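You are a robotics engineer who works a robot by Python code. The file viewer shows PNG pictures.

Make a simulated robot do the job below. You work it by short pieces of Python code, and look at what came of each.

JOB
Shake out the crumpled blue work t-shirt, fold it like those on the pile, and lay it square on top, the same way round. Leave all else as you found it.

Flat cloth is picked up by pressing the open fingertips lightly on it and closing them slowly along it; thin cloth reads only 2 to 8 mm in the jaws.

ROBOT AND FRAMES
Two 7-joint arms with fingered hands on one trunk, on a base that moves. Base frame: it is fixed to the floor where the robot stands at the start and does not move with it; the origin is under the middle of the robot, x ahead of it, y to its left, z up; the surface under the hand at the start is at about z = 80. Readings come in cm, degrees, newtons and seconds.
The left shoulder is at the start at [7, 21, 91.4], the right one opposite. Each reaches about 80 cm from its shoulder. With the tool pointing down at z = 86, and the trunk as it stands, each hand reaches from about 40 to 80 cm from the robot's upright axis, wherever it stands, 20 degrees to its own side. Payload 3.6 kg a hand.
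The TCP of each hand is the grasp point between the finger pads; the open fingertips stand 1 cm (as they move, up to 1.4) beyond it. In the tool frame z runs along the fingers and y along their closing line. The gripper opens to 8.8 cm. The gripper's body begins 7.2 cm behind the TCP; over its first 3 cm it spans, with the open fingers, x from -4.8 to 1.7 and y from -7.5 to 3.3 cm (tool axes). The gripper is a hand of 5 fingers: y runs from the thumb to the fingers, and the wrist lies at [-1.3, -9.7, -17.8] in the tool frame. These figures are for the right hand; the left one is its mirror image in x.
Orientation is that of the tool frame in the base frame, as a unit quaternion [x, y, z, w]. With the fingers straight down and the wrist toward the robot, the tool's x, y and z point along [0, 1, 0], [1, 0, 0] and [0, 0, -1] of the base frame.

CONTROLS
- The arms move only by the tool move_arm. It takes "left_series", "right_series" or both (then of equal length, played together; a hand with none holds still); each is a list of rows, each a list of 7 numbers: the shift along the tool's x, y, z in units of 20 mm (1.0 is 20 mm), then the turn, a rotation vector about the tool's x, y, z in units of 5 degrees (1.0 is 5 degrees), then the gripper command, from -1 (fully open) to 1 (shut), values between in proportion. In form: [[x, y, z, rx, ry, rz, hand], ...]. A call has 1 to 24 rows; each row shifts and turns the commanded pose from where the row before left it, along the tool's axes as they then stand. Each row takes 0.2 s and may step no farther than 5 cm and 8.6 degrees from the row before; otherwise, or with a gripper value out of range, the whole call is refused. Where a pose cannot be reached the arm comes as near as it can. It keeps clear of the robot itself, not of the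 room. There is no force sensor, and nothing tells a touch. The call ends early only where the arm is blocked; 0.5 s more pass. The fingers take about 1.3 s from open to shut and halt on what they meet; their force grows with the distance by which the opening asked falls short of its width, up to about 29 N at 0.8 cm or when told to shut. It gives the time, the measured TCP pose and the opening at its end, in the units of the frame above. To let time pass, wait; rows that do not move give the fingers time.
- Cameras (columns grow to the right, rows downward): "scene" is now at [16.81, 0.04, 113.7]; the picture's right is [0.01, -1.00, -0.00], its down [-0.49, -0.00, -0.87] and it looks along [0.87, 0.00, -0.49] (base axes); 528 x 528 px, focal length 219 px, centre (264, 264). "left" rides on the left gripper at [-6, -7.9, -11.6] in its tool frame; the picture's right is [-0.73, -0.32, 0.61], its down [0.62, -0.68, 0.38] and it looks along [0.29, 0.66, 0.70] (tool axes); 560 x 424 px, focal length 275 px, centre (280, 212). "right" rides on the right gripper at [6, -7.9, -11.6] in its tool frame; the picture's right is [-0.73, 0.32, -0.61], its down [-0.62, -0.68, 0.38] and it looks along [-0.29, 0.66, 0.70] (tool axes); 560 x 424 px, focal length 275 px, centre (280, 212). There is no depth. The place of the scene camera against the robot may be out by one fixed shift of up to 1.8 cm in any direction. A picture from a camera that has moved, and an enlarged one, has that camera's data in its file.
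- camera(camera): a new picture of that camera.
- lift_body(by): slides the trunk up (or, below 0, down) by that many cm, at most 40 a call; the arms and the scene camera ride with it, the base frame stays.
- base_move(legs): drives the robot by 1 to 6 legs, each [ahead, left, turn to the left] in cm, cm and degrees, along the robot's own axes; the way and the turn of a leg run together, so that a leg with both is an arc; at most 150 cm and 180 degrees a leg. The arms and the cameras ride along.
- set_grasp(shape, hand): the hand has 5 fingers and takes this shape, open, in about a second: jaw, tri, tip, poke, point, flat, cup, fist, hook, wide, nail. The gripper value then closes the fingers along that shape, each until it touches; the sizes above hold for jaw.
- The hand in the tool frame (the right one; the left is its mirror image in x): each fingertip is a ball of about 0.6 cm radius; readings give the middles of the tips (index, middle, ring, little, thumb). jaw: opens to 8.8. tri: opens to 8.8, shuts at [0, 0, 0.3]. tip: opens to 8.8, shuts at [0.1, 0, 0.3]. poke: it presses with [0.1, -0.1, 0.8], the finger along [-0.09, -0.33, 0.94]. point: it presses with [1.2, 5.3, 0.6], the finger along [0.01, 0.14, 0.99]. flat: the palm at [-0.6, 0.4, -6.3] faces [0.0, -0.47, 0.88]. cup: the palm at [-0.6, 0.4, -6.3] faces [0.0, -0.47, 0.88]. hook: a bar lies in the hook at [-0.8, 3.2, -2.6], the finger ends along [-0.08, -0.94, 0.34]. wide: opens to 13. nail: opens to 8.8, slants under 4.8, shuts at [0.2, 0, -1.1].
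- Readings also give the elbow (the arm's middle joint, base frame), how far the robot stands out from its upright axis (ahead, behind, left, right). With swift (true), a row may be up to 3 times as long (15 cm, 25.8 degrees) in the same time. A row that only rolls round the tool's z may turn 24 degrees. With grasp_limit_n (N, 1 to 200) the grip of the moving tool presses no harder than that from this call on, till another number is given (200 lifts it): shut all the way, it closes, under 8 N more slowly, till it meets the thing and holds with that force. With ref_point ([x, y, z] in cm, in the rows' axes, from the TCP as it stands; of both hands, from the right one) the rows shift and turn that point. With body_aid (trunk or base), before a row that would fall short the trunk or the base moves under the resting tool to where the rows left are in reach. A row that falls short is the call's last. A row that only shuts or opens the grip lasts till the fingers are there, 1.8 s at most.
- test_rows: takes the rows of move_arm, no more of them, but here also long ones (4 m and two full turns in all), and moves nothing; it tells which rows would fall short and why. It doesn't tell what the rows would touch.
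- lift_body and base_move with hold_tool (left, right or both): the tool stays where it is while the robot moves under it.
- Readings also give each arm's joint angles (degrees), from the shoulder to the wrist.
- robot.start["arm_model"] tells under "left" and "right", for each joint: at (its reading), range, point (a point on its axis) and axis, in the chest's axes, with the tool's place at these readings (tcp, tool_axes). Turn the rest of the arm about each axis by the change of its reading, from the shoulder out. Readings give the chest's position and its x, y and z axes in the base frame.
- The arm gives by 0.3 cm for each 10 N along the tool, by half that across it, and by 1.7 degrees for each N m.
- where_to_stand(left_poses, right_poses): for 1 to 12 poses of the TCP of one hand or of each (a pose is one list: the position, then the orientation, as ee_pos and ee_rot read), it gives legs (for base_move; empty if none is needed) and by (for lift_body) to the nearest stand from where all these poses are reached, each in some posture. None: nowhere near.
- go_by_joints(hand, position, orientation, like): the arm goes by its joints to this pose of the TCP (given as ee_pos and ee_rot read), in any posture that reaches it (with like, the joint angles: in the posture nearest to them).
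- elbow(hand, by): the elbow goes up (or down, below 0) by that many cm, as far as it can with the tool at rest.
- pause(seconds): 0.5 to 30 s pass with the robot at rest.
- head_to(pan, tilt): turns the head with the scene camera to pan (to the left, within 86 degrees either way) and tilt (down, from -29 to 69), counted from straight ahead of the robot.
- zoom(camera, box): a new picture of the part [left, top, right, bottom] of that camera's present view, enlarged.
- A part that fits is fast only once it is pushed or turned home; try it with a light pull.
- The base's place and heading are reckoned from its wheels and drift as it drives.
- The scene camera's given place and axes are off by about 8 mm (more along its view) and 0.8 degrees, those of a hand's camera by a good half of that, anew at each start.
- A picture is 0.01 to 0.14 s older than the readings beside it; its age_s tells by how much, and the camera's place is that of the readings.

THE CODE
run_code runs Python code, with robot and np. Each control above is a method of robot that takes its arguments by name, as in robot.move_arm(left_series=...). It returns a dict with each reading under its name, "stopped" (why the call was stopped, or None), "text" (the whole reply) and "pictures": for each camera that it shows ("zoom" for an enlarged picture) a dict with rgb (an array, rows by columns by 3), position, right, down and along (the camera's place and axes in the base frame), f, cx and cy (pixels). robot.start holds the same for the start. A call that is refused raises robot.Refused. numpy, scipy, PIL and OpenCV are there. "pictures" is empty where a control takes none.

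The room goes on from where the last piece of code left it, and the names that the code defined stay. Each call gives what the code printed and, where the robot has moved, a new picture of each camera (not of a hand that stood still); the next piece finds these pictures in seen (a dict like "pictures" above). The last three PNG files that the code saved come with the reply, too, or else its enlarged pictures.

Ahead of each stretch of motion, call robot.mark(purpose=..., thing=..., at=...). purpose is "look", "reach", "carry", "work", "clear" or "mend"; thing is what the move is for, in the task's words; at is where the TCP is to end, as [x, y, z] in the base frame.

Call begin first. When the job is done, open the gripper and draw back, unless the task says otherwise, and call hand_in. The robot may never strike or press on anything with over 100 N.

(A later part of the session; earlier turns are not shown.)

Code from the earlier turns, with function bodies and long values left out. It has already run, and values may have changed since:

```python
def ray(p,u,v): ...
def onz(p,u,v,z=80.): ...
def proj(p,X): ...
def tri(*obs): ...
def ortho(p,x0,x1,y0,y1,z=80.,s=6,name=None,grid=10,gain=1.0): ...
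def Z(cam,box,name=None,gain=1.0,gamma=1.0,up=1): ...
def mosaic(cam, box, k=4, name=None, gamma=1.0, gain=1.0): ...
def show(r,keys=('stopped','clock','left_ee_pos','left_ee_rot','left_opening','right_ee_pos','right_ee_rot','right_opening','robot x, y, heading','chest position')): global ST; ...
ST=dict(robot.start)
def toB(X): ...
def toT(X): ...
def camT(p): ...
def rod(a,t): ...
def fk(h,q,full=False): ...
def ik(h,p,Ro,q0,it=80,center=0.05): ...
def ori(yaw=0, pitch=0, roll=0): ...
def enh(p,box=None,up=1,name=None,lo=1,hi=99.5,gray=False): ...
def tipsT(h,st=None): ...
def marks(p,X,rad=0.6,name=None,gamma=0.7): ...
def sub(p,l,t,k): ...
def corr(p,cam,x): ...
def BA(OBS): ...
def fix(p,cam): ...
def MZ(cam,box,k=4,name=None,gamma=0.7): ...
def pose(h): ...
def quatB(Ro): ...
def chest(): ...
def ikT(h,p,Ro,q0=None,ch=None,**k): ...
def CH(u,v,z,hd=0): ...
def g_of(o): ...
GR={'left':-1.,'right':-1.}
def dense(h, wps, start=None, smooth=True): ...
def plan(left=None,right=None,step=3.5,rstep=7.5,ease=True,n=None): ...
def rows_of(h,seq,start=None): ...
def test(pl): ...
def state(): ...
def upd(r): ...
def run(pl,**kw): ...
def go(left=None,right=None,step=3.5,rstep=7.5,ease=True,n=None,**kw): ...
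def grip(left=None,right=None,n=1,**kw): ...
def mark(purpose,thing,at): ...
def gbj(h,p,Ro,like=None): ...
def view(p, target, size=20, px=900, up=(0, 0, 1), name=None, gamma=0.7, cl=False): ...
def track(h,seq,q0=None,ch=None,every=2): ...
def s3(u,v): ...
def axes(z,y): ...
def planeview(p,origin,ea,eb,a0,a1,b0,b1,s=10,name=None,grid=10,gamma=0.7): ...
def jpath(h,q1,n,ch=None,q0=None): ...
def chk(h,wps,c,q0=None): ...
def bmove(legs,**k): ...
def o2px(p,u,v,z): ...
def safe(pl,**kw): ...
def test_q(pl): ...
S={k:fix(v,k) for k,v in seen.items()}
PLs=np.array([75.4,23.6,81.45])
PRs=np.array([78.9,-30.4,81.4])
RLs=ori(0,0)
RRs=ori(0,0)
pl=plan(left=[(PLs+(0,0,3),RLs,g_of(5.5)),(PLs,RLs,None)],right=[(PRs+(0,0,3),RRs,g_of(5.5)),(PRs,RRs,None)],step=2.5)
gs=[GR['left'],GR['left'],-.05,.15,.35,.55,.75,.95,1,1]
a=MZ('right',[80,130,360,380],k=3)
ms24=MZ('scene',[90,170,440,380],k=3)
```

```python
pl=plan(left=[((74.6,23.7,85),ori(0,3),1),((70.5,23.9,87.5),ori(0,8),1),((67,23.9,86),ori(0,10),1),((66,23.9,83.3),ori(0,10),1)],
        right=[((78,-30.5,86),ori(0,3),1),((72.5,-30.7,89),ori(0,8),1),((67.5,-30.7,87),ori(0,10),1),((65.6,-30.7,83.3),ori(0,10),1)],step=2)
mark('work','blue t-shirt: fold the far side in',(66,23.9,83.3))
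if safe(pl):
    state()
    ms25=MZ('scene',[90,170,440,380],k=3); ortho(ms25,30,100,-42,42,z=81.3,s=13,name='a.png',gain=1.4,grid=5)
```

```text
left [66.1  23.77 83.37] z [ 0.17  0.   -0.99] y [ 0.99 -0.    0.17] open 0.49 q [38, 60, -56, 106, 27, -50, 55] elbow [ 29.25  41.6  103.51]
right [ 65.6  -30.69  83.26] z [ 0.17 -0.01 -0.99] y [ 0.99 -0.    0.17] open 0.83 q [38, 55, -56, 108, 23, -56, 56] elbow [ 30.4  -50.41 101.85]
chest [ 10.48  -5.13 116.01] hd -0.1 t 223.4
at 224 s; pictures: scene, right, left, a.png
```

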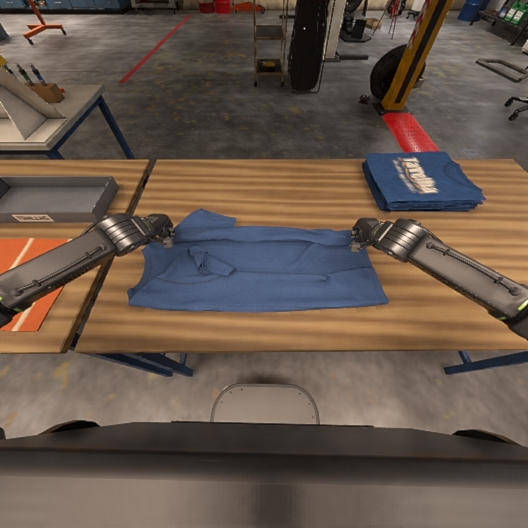

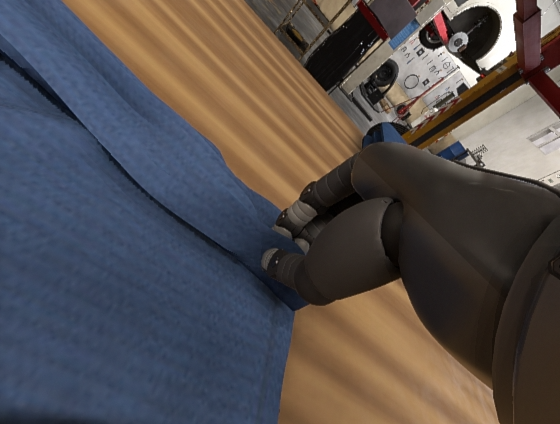

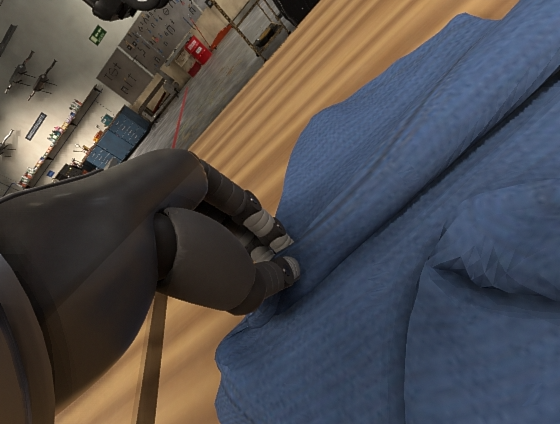

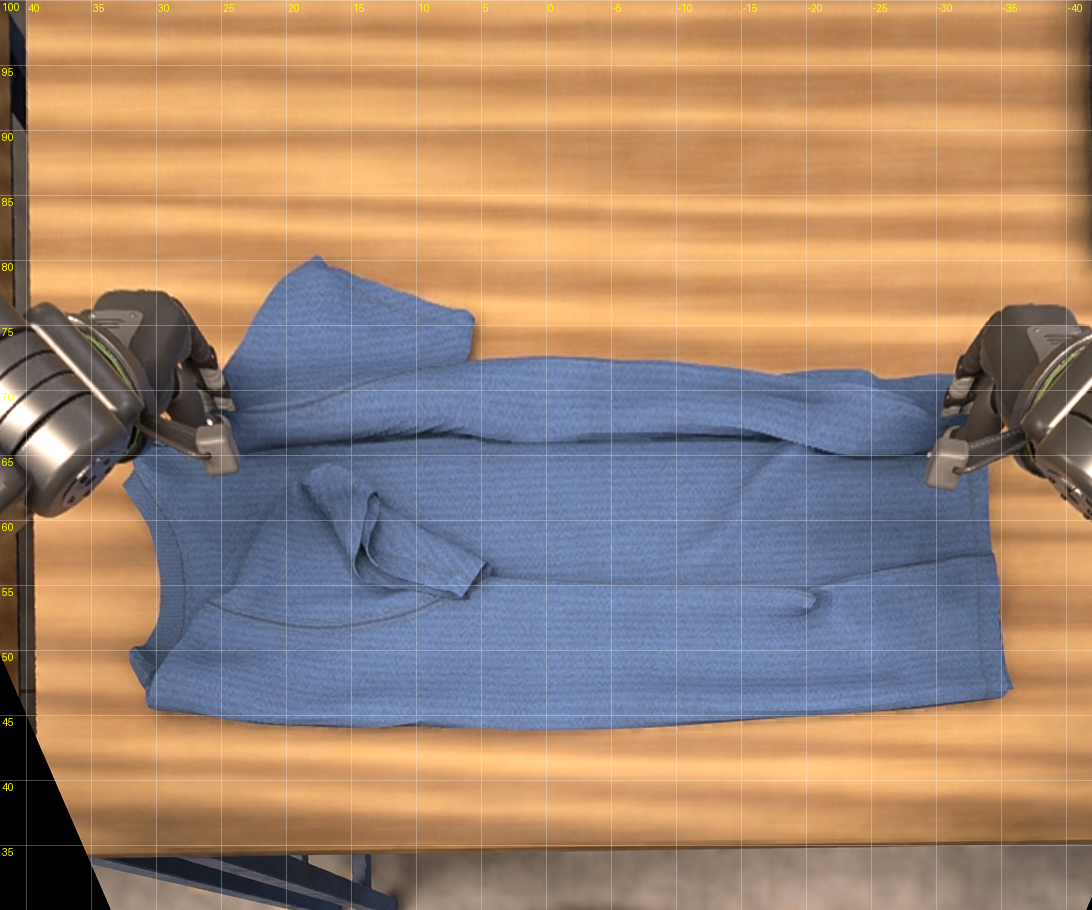

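```python
p0,R0=pose('left');p0=np.array([66,23.8,83.0])
RLs=ori(-8,0);PS=np.array([78.6,17.0,81.15])
pl={'left':[(p0,R0,0.7),(p0+(-.3,0,0),R0,0.45),(p0+(-.5,0,.5),R0,0.35),(p0+(-.3,0,2.5),R0,0.3),(p0+(1.5,-.8,4.5),ori(-2,7),0.2)]}
mark('reach','far sleeve of the blue t-shirt',PS)
if safe(pl):
    safe(plan(left=[((76,18,86.5),RLs,g_of(4.2)),(PS+(0,0,3),RLs,None)],step=3));state()
    ml26=MZ('left',[240,100,560,380],k=3); vl26=view(ml26,PS,16,px=800,name='b.png')
    ms26=MZ('scene',[110,180,280,320],k=5); ortho(ms26,40,90,0,36,z=81,s=18,name='a.png',gain=1.4,grid=5)
```

```text
left [78.8  17.08 84.31] z [ 0.   -0.01 -1.  ] y [ 0.99 -0.14  0.  ] open 4.07 q [60, 32, -60, 65, 49, -54, 22] elbow [ 41.47  30.16 103.45]
right [ 65.59 -30.71  83.3 ] z [ 0.17 -0.01 -0.99] y [ 0.99 -0.    0.17] open 0.83 q [38, 56, -55, 108, 23, -56, 56] elbow [ 30.4  -50.41 101.85]
chest [ 10.59  -5.24 116.  ] hd -0.1 t 226.9
at 227 s; pictures: scene, left, b.png, a.png
```

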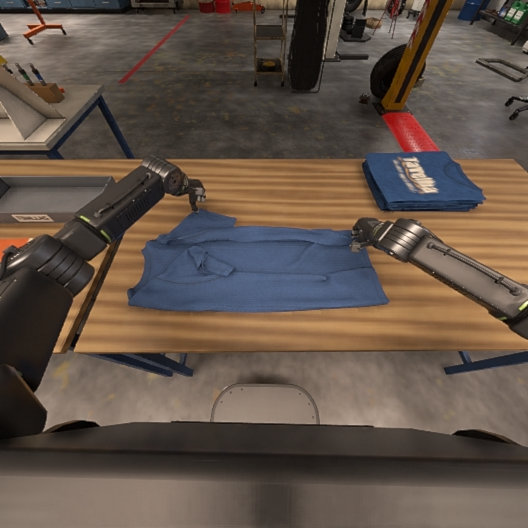

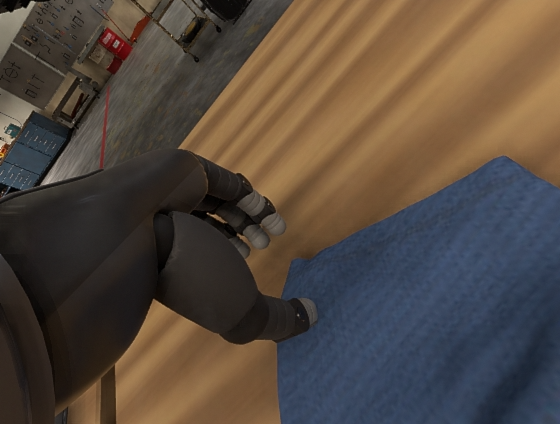

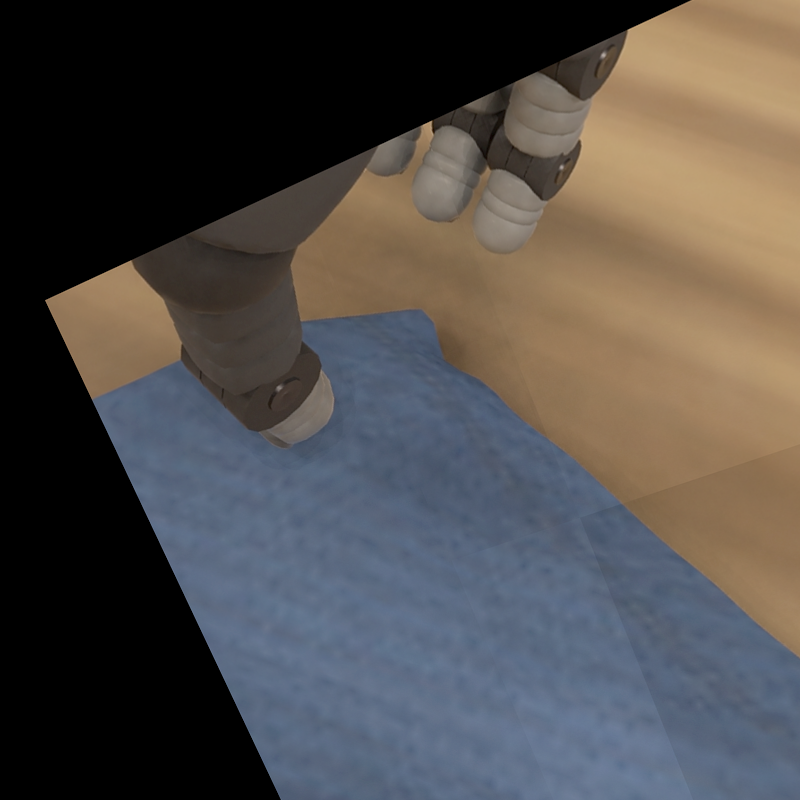

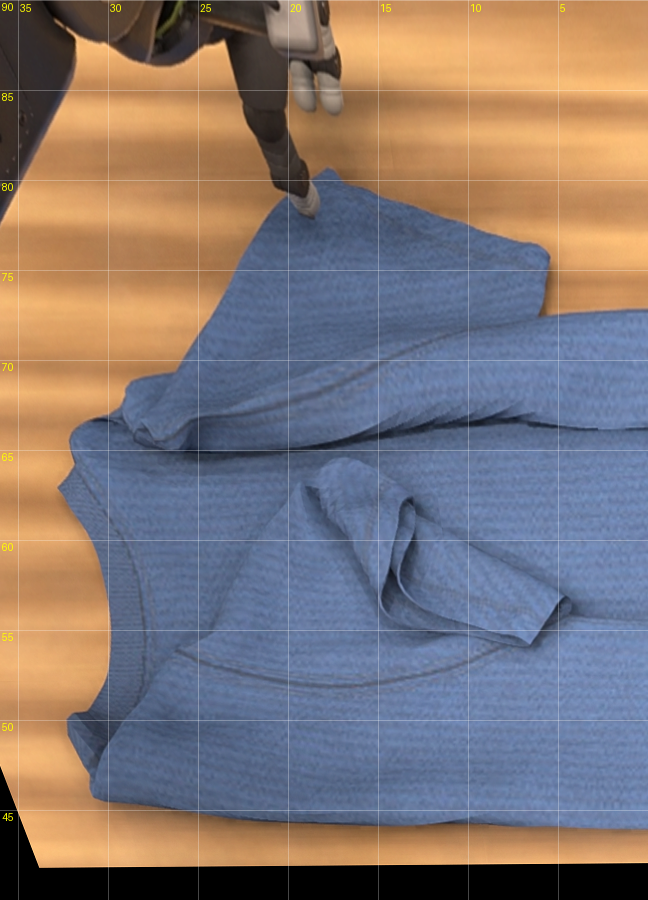

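```python
def closing(h,P,Ro,o0,fixed=0.0,n=6):
    # fixed=+1: thumb stays, -1: fingers stay
    out=[]
    for o in np.linspace(o0,0,n+1)[1:]:
        sh=(o0-max(o,0.7))/2*fixed
        out.append((np.array(P)-Ro[:,1]*sh,Ro,g_of(o)))
    return out+[out[-1]]
PS=np.array([78.7,17.0,81.1])
pl=plan(left=[(PS,RLs,None)],step=2);pl['left']+=closing('left',PS,RLs,4.2,0.7)
if safe(pl,grasp_limit_n=14):
    print(ST['left_opening'],ST['left_fingertips'])
    a=MZ('left',[200,130,480,380],k=3); view(a,pose('left')[0],13,px=700,name='b.png')
    if ST['left_opening']>0.25:
        PE=np.array([55,16.8,84.8])
        mark('work','blue t-shirt: fold the far sleeve across',PE)
        safe(plan(left=[((75.5,17.3,88),ori(-8,3),1),((67,17.5,93),ori(-10,6),1),((58.5,17.2,90.5),ori(-12,10),1),(PE,ori(-12,12),1)],step=2.5));state()
        ms27=MZ('scene',[90,170,440,380],k=3); ortho(ms27,30,100,-42,42,z=81.3,s=13,name='a.png',gain=1.4,grid=5)
```

```text
0.81 [[-0.44, 1.04, 0.24], [0.85, 0.88, 0.35], [2.29, 0.52, -0.06], [3.63, 0.71, -0.99], [-0.1, -0.3, 0.01]]
left [54.89 16.56 84.84] z [ 0.2  -0.04 -0.98] y [ 0.96 -0.2   0.21] open 0.74 q [30, 70, -59, 132, 15, -53, 64] elbow [ 25.26  43.88 105.35]
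right [ 65.61 -30.7   83.29] z [ 0.17 -0.01 -0.99] y [ 0.99 -0.    0.17] open 0.83 q [38, 55, -55, 108, 23, -56, 56] elbow [ 30.19 -50.71 101.89]
chest [ 10.49  -5.17 115.82] hd -0.1 t 233.3
at 234 s; pictures: scene, left, b.png, a.png
```

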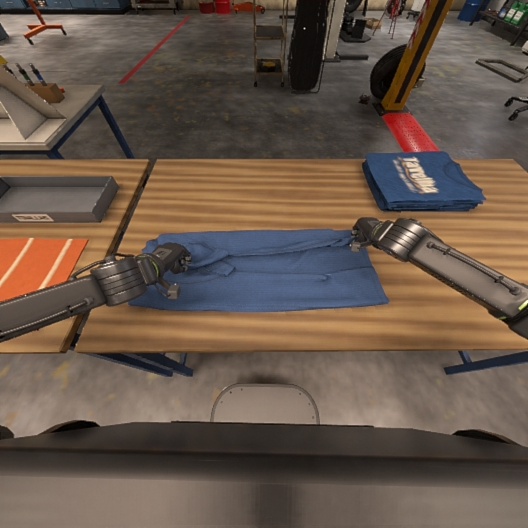

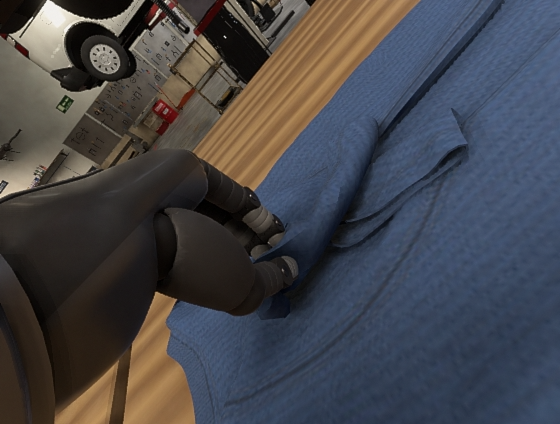

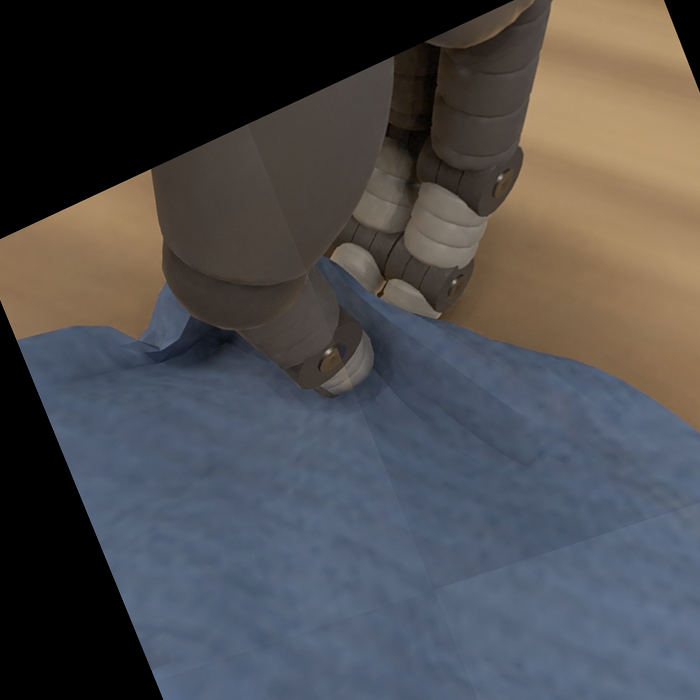

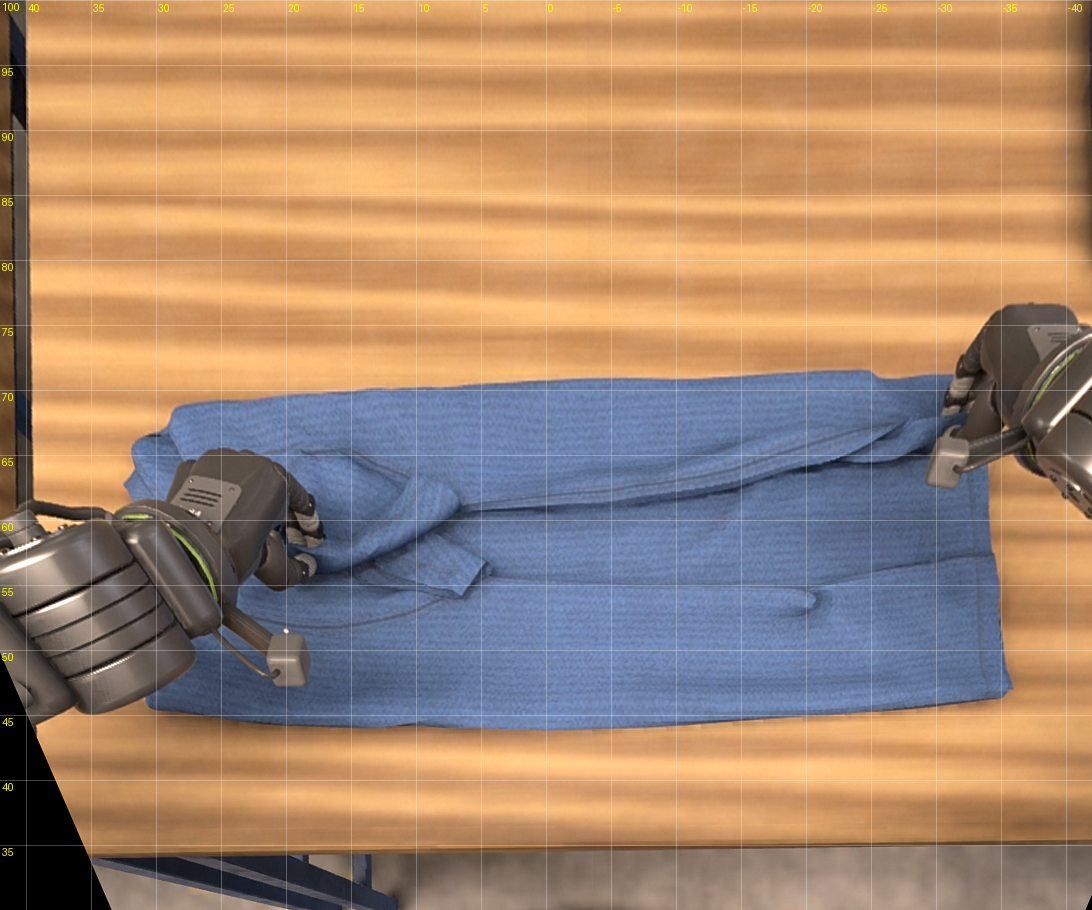

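```python
pl={}
for h,z in(('left',84.4),('right',83.1)):
    p0,R0=pose(h);p0=p0.copy();p0[2]=z
    pl[h]=[(p0,R0,0.7),(p0+(-.5,0,0),R0,0.4),(p0+(-1.5,0,0),R0,0.3),(p0+(-3,0,0),R0,0.3),(p0+(-4.5,0,0),R0,0.3),(p0+(-6,0,.5),R0,0.3),(p0+(-7,0,2.5),R0,0.2)]
for i in range(7):
    p,Ro,g=pl['left'][i];pl['left'][i]=(p,ori(-12-3.5*i,12-1.5*i),g)
pl['left']+=[(np.array([48,20.5,90.]),ori(-39,3),0.1),(np.array([48.5,25,92.]),ori(-43,2),0),(np.array([49,29,93.]),ori(-45,0),0)]
pl['right']+=[(np.array([58,-33,89.]),ori(5,8),0.1),(np.array([58,-36.5,91.5]),ori(10,5),0),(np.array([58,-39,93.]),ori(15,3),0)]
mark('clear','far side of the blue t-shirt',(49,29,93))
if safe(pl):
    state()
    ms28=MZ('scene',[90,190,440,350],k=4); ortho(ms28,35,80,-42,42,z=81.3,s=16,name='a.png',gain=1.4,grid=5)
    ml28=MZ('left',[200,0,560,424],k=2,name='b.png');mr28=MZ('right',[0,0,360,424],k=2,name='c.png')
```

```text
Traceback (most recent call last):
  File "code81", line 11, in <module>
    if safe(pl):
       ~~~~^^^^
  File "code61", line 9, in safe
    if t: return run(pl,**kw)
                 ~~~^^^^^^^^^
  File "code11", line 58, in run
    r=upd(robot.move_arm(**{h+'_series':rows_of(h,s[b[i]:b[i+1]]) for h,s in pl.items()},**kw))
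          ~~~~~~~~~~~~~~^^^^^^^^^^^^^^^^^^^^^^^^^^^^^^^^^^^^^^^^^^^^^^^^^^^^^^^^^^^^^^^^^^^^^^
Refused: row 8 steps farther than a row can; nothing moved
at 234 s; pictures: scene
```

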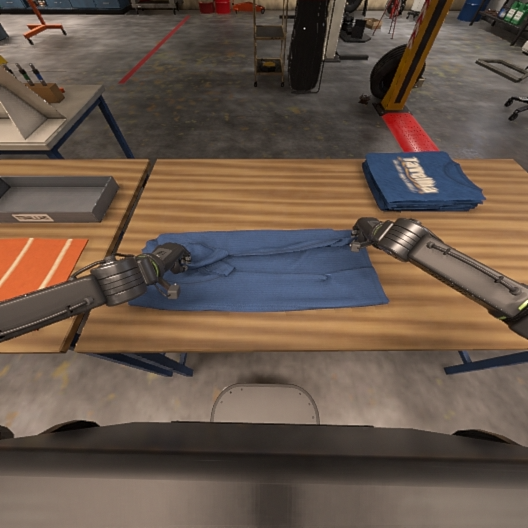

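```python
pl['left'][7:]=[(np.array([47.8,19.5,89.5]),ori(-37,3),0.1),(np.array([48.2,23,91.5]),ori(-41,2),0),(np.array([49,27,92.5]),ori(-45,0),0),(np.array([49,29,93.]),ori(-45,0),0)]
pl['right'][7:]=[(np.array([58,-32.5,88.5]),ori(5,8),0.1),(np.array([58,-35.5,91]),ori(10,5),0),(np.array([58,-38,92.5]),ori(14,3),0),(np.array([58,-39,93.]),ori(15,3),0)]
if safe(pl):
    state()
    ms28=MZ('scene',[90,190,440,350],k=4); ortho(ms28,35,80,-42,42,z=81.3,s=16,name='a.png',gain=1.4,grid=5)
    ml28=MZ('left',[200,0,560,424],k=2,name='b.png');mr28=MZ('right',[0,0,360,424],k=2,name='c.png')
```

```text
left [49.13 29.16 92.89] z [ 0. -0. -1.] y [ 0.71 -0.7   0.  ] open 4.21 q [41, 100, -57, 123, 105, -38, -29] elbow [ 16.52  46.83 119.25]
right [ 58.13 -38.85  93.01] z [ 0.06  0.02 -1.  ] y [0.96 0.26 0.06] open 4.36 q [42, 83, -50, 118, 66, -47, 25] elbow [ 21.94 -56.27 112.96]
chest [ 10.38  -5.14 115.95] hd -0.1 t 236.4
at 236 s; pictures: scene, right, left, a.png, b.png, c.png
```

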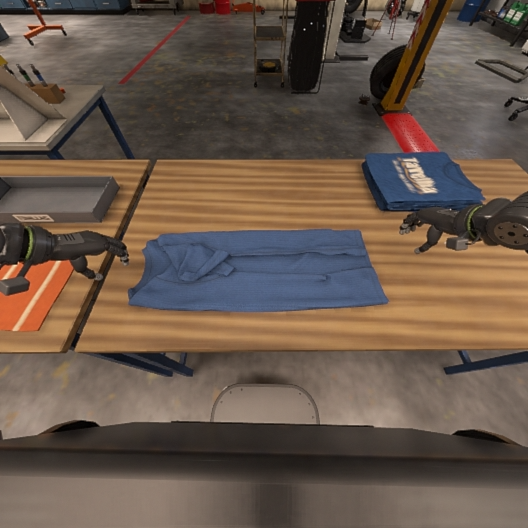

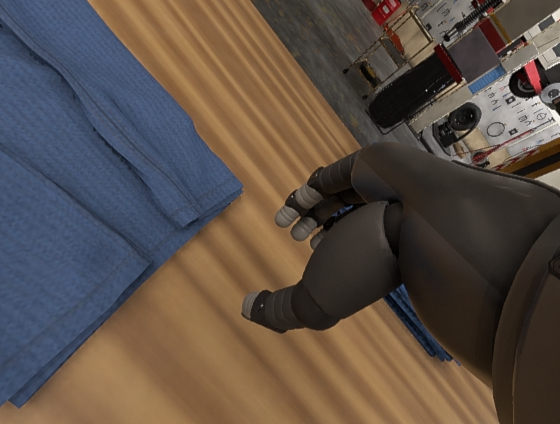

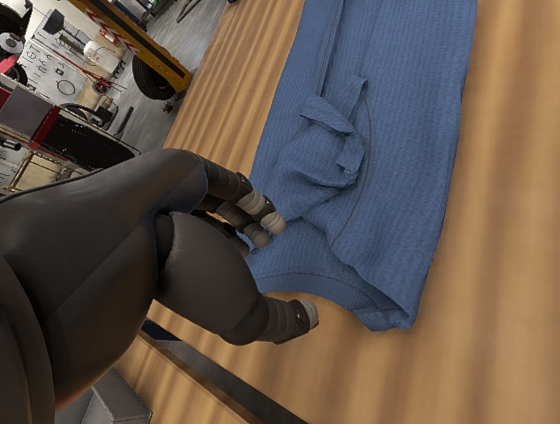

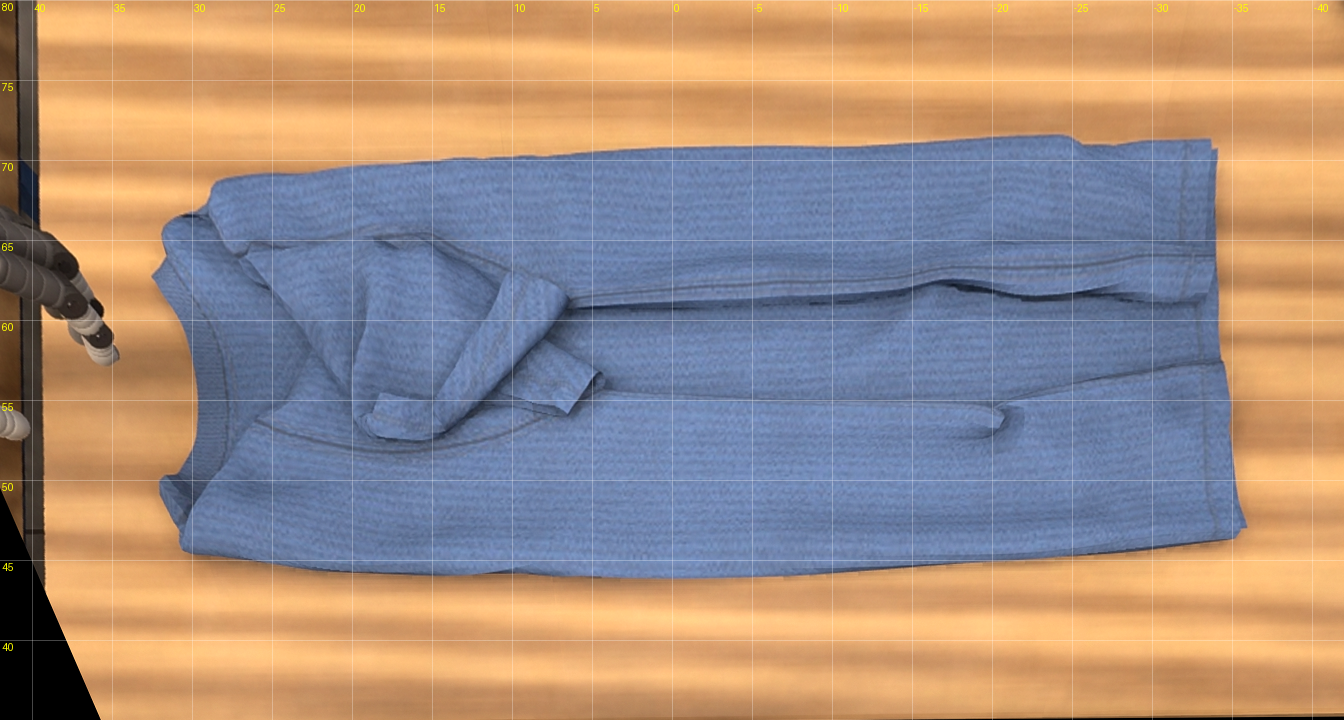

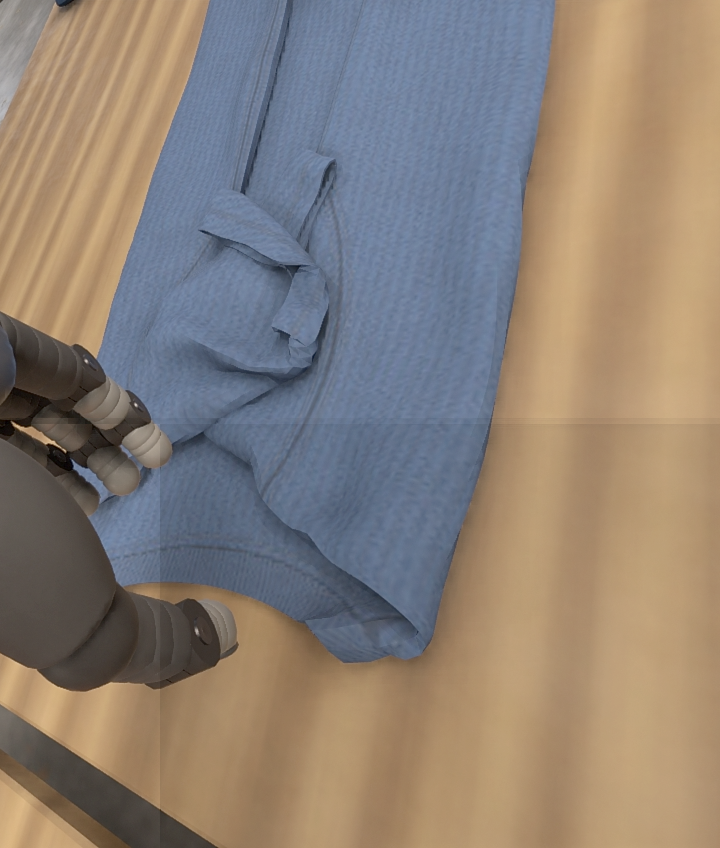

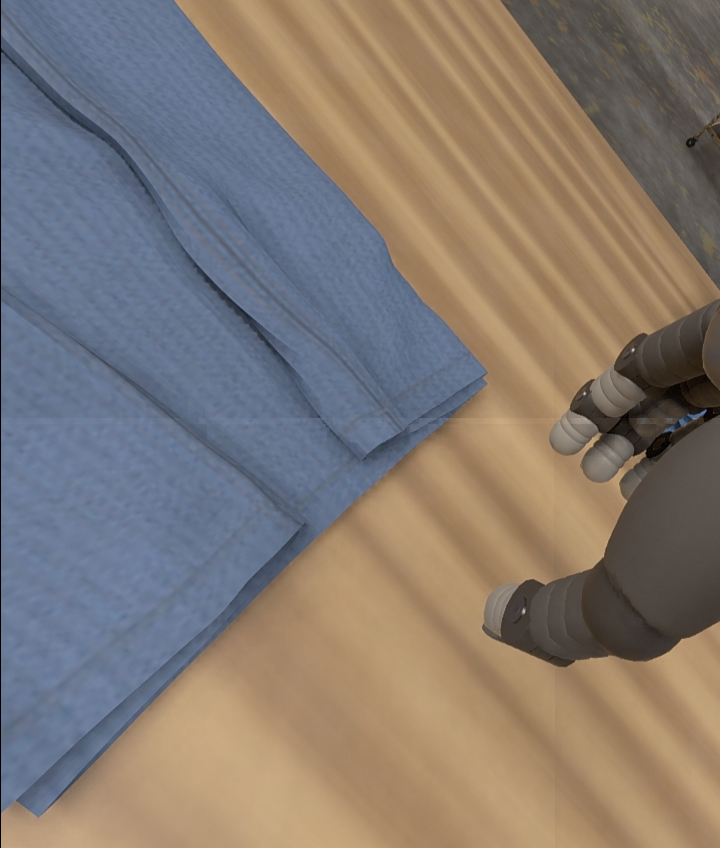

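```python
ms29=MZ('scene',[150,225,250,305],k=10); enh(ms29,name='a.png')
ml29=MZ('left',[255,60,415,250],k=6); enh(ml29,name='b.png')
```

```text
at 236 s; pictures: a.png, b.png
```

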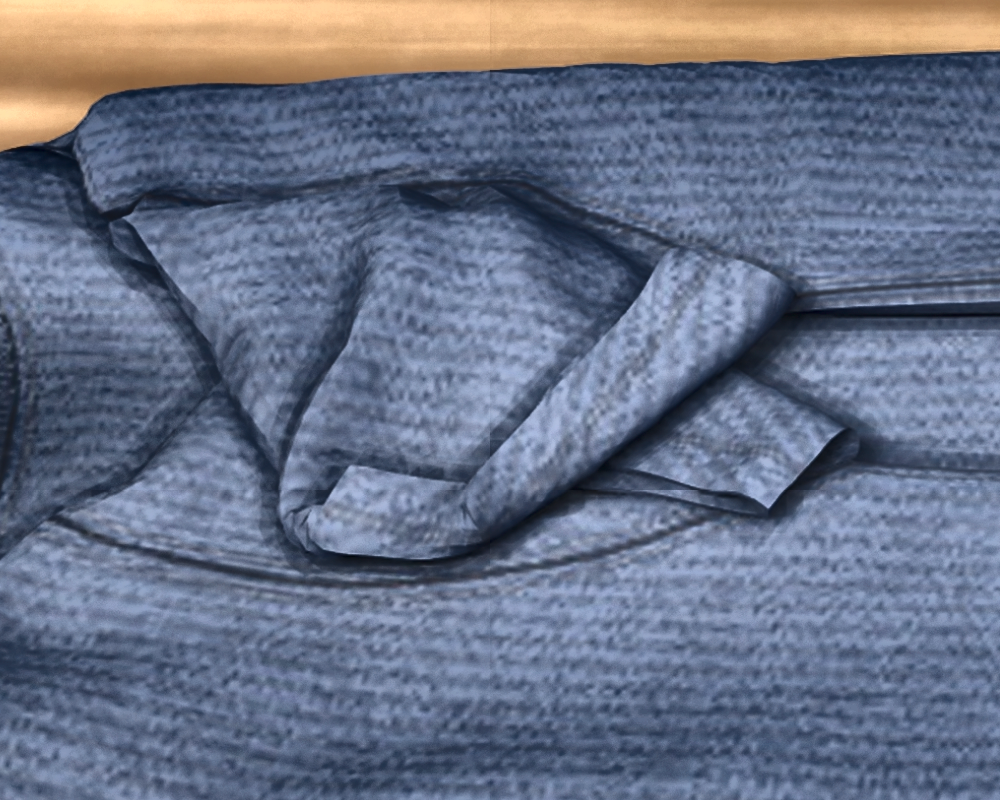

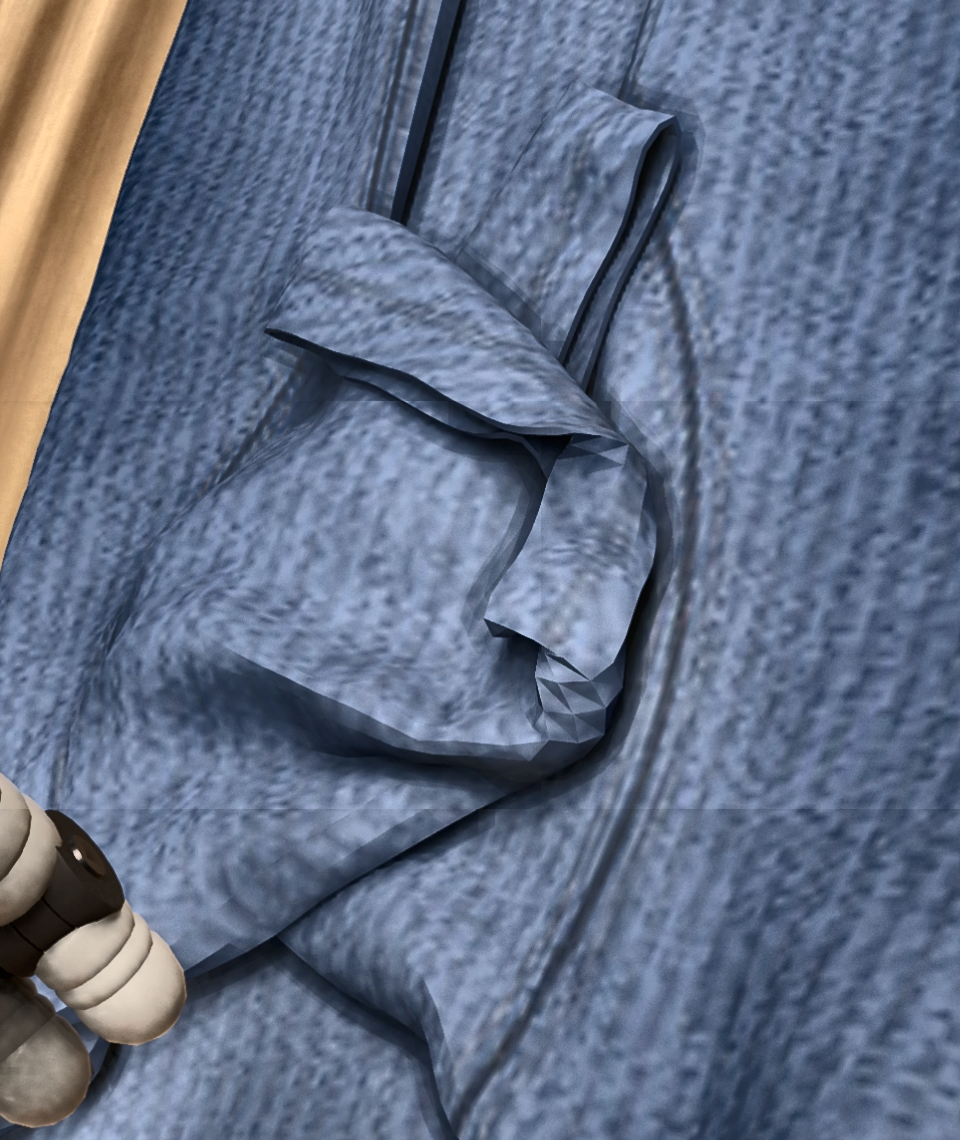

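```python
for n,a,b in [('far tip',(351,466),(485,619)),('far under',(670,250),(266,331)),('near under',(767,508),(677,119)),('crease',(466,490),(570,437)),('near shoulder seam',(52,516),(452,1128)),('ridge',(350,340),(330,705))]:
    print(n,tri((ms29,*a),(ml29,*b)))
def P2(u,v,z=81.3): return proj(ms28,np.array([u,v,z]))
for n,a,b in [('near neck',P2(50,32),(345,661)),('near shoulder fold',P2(45.6,30.6),(425,655))]:
    print(n,tri((ms28,*a),(ml28,*b)))
for n,a,b in [('far hem',P2(71.3,-33.6),(487,373)),('near hem',P2(47,-35.8),(38,815)),('A',P2(57.4,-34.4),(305,523))]:
    print(n,tri((ms28,*a),(mr28,*b)))
```

```text
far tip (array([53.97, 17.2 , 83.72]), [0.02, 0.02])
far under (array([61.17,  9.66, 83.66]), [0.01, 0.01])
near under (array([53.25,  6.25, 82.86]), [0.04, 0.04])
crease (array([53.09, 13.95, 83.96]), [0.05, 0.05])
near shoulder seam (array([53.22, 25.52, 82.21]), [0.03, 0.03])
ridge (array([57.91, 18.16, 83.  ]), [0.49, 0.49])
near neck (array([48.68, 31.27, 82.28]), [0.77, 0.77])
near shoulder fold (array([45.37, 30.31, 81.75]), [0.05, 0.05])
far hem (array([ 71.72, -33.85,  80.94]), [0.08, 0.08])
near hem (array([ 47.33, -36.41,  80.39]), [0.08, 0.08])
A (array([ 57.69, -34.52,  81.09]), [0.14, 0.14])
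at 236 s; pictures: none, as the robot has not moved
```

```python
Rb=ori(-15,0)
pl=plan(left=[((57,20,89),ori(-25,0),0.8),((60.8,15,85.2),Rb,0.85),((60.2,14.2,83.9),Rb,0.85),((57,11.3,83.8),Rb,0.85),((52.5,7.3,83.5),ori(-25,0),0.85),((51,4.5,87),ori(-35,0),0.6),((54,-2,93),ori(-50,5),0.2)],step=2.2)
track('left',pl['left'],every=4)
mark('work','blue t-shirt: smooth the sleeve end',(52.5,7.3,83.5))
if safe(pl):
    state()
    ms29=MZ('scene',[120,220,250,320],k=8); enh(ms29,name='a.png')
```

```text
l 0 [50. 28. 93.] [ 41.  98. -56. 123. 101. -39. -23.] 0.0 0.0
l 4 [55. 22. 90.] [ 41.  79. -53. 123.  67. -49.  16.] 0.0 0.0
l 8 [60. 16. 87.] [ 43.  60. -56. 117.  46. -61.  37.] 0.0 0.0
l 12 [57. 11. 84.] [ 38.  54. -59. 123.  32. -68.  49.] 0.0 0.0
l 16 [51.  6. 85.] [ 39.  52. -63. 132.  34. -69.  43.] 0.0 0.0
l 20 [52.  0. 91.] [ 49.  45. -62. 131.  47. -70.  31.] 0.0 0.0
l 22 [54. -2. 93.] [ 53.  41. -61. 126.  51. -69.  26.] 0.0 0.0
left [53.72 -2.   93.04] z [ 0.06 -0.07 -1.  ] y [ 0.64 -0.76  0.09] open 3.48 q [54, 41, -62, 127, 50, -68, 27] elbow [ 38.34  34.36 102.89]
right [ 58.14 -38.98  92.99] z [ 0.06  0.02 -1.  ] y [0.96 0.26 0.06] open 4.36 q [42, 83, -50, 118, 66, -47, 25] elbow [ 22.12 -56.27 113.21]
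chest [ 10.62  -5.07 115.94] hd -0.1 t 242.2
at 242 s; pictures: scene, left, a.png
```

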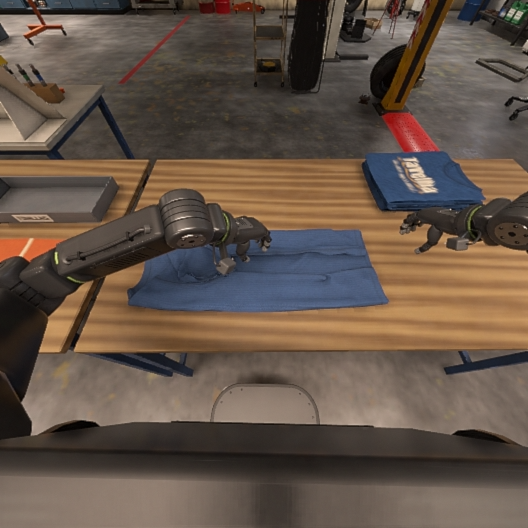

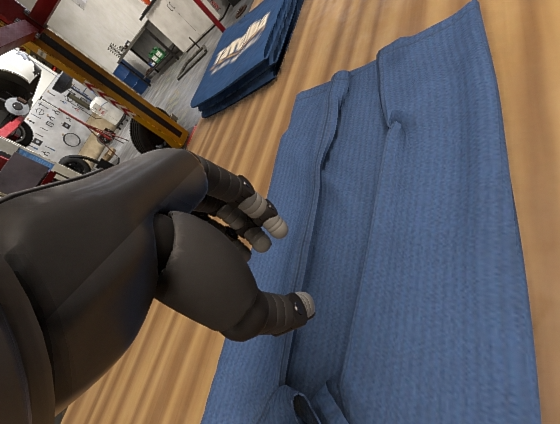

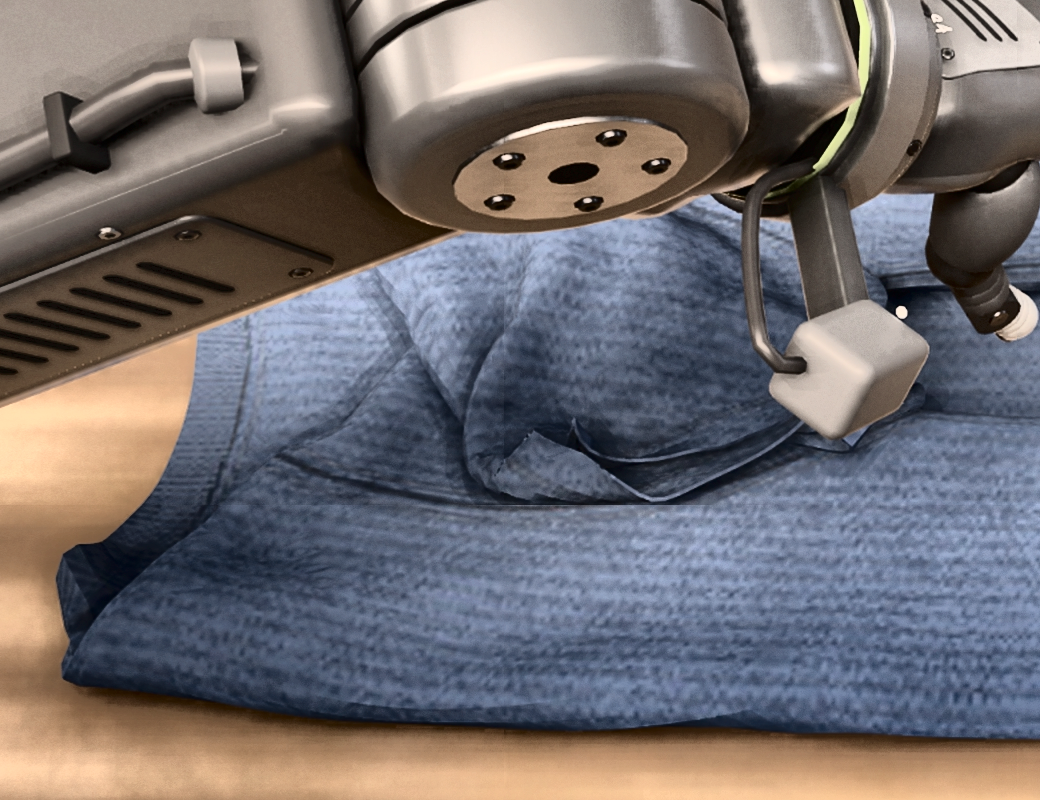

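```python
def segd(a,b,c,d):
    t=np.linspace(0,1,12)[:,None];A=a+(b-a)*t;B=c+(d-c)*t
    return np.linalg.norm(A[:,None]-B[None],axis=-1).min()
def evalcfg(c,L,Rr,verbose=False):
    out={};qs={'left':np.array([60,35,-65,70,95,-60,-45.]),'right':np.array([60,35,-65,70,95,-60,-45.])};worst=0;dmin=99;q4min=999;q6max=0
    for l,r_ in zip(L,Rr):
        P={}
        for h,(p,Ro) in(('left',l),('right',r_)):
            q,ep,er=ikT(h,p,Ro,qs[h],c,it=30);qs[h]=q;worst=max(worst,ep,er/3);q4min=min(q4min,q[3]);q6max=max(q6max,abs(q[5]))
            pt=fk(h,q,True);P[h]=[c[0]+c[1]@x for x in(pt[2][1],pt[2][3],pt[2][5],pt[0])]
            if verbose:print(h[0],np.array(p),q.round(0),round(ep,1),round(er,1),'elbow',P[h][1].round(0))
        dmin=min(dmin,*[segd(P['left'][i],P['left'][i+1],P['right'][j],P['right'][j+1]) for i in range(3) for j in range(3)])
    return round(worst,1),round(dmin,1),round(q4min),round(q6max)
res=[]
for bv in(-40,-50,-60):
  for hd in(-15,-25,-35):
    for bz in(112,122):
      c=CH(21,bv,bz,hd)
      L=[((100,-43,117),ori(-60,15,20)),((101,-58,103),ori(-70,10,15)),((102,-73,89),ori(-80,5,15))]
      Rr=[((84,-44,117),ori(50,20,-10)),((85,-59,103),ori(55,20,-10)),((86,-74,89),ori(55,20,-10))]
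      res.append((evalcfg(c,L,Rr),bv,hd,bz))
for r_ in sorted(res,key=lambda x:(x[0][0],-x[0][2])):print(r_)
print(ori(-80,5,15)[:,2],ori(55,20,-10)[:,2])
```

```text
((np.float64(5.5), np.float64(15.0), 2, 71), -50, -35, 112)
((np.float64(6.2), np.float64(11.6), 7, 74), -60, -25, 112)
((np.float64(7.6), np.float64(14.3), 2, 59), -50, -35, 122)
((np.float64(8.0), np.float64(8.2), 8, 73), -60, -15, 112)
((np.float64(8.2), np.float64(10.5), 6, 63), -60, -25, 122)
((np.float64(9.0), np.float64(8.5), 8, 68), -50, -25, 112)
((np.float64(10.2), np.float64(8.5), 24, 59), -50, -25, 122)
((np.float64(10.5), np.float64(16.4), 5, 77), -60, -35, 112)
((np.float64(10.7), np.float64(12.0), 4, 67), -40, -35, 112)
((np.float64(11.2), np.float64(5.2), 24, 64), -60, -15, 122)
((np.float64(13.3), np.float64(7.1), 2, 68), -50, -15, 112)
((np.float64(13.9), np.float64(10.3), 2, 57), -40, -35, 122)
((np.float64(15.0), np.float64(8.5), 19, 64), -40, -25, 112)
((np.float64(16.5), np.float64(6.0), 19, 58), -50, -15, 122)
((np.float64(17.5), np.float64(15.7), 14, 63), -60, -35, 122)
((np.float64(17.8), np.float64(6.1), 6, 60), -40, -25, 122)
((np.float64(19.4), np.float64(9.5), 16, 68), -40, -15, 112)
((np.float64(23.1), np.float64(8.7), 2, 64), -40, -15, 122)
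[ 0.27 -0.04 -0.96] [ 0.33  0.19 -0.93]
at 242 s; pictures: none, as the robot has not moved
```

```python
def wts(L,Rr):
    f=lambda x:[[*map(float,toB(p)),*quatB(Ro)] for p,Ro in x]
    r=robot.where_to_stand(left_poses=f(L),right_poses=f(Rr));print(r['text'][:300]);return r
wts([((102,-73,89),ori(-80,5,15))],[((86,-74,89),ori(55,20,-10))])
wts([((102,-73,89),ori(-80,5,15)),((100,-43,117),ori(-60,15,20))],[((86,-74,89),ori(55,20,-10)),((84,-44,117),ori(50,20,-10))])
wts([((102,-73,89),ori(-60,10,40)),((100,-43,117),ori(-50,20,45))],[((86,-74,89),ori(60,10,-35)),((84,-44,117),ori(50,20,-40))])
print(ST['robot x, y, heading'])
```

```text
legs: [[22.5, -60.0, 0.0], [0.0, 0.0, -30.0]]
by: -10.0
legs: [[30.0, -60.0, 0.0]]
by: 0.0
legs: [[30.0, -60.0, 0.0]]
by: 0.0
[10.95, -3.15, 10.6]
at 242 s; pictures: scene
```

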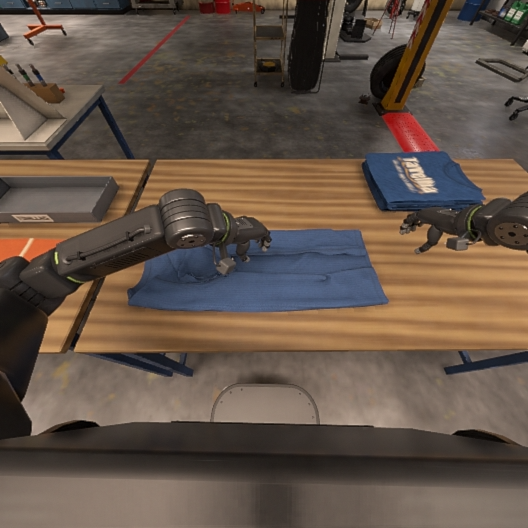

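```python
pl=plan(right=[((48,-37,89),ori(90,7),g_of(4.5))],step=3,rstep=8)
track('right',pl['right'],every=3)
mark('reach','hem of the blue t-shirt',(51,-34,81.5))
if safe(pl):
    state()
    mr30=MZ('right',[0,0,560,424],k=2,name='a.png')
```

```text
r 0 [ 58. -39.  93.] [ 42.  85. -51. 118.  70. -45.  19.] 0.0 0.0
r 3 [ 55. -38.  92.] [ 39.  89. -53. 115. 100. -39. -24.] 0.0 0.0
r 6 [ 52. -38.  90.] [ 38.  88. -53. 111. 120. -48. -59.] 0.0 0.0
r 9 [ 49. -37.  89.] [ 38.  85. -53. 107. 126. -63. -81.] 0.0 0.0
r 10 [ 48. -37.  89.] [ 38.  84. -53. 106. 126. -66. -84.] 0.0 0.0
left [53.72 -2.   93.05] z [ 0.06 -0.07 -1.  ] y [ 0.64 -0.76  0.09] open 3.48 q [54, 41, -62, 127, 50, -68, 27] elbow [ 38.34  34.36 102.89]
right [ 47.88 -36.96  88.97] z [-0.01  0.12 -0.99] y [0.   0.99 0.12] open 4.44 q [36, 84, -51, 106, 125, -65, -83] elbow [ 21.91 -56.56 112.89]
chest [ 10.61  -5.08 115.94] hd -0.1 t 245.4
at 245 s; pictures: scene, right, a.png
```

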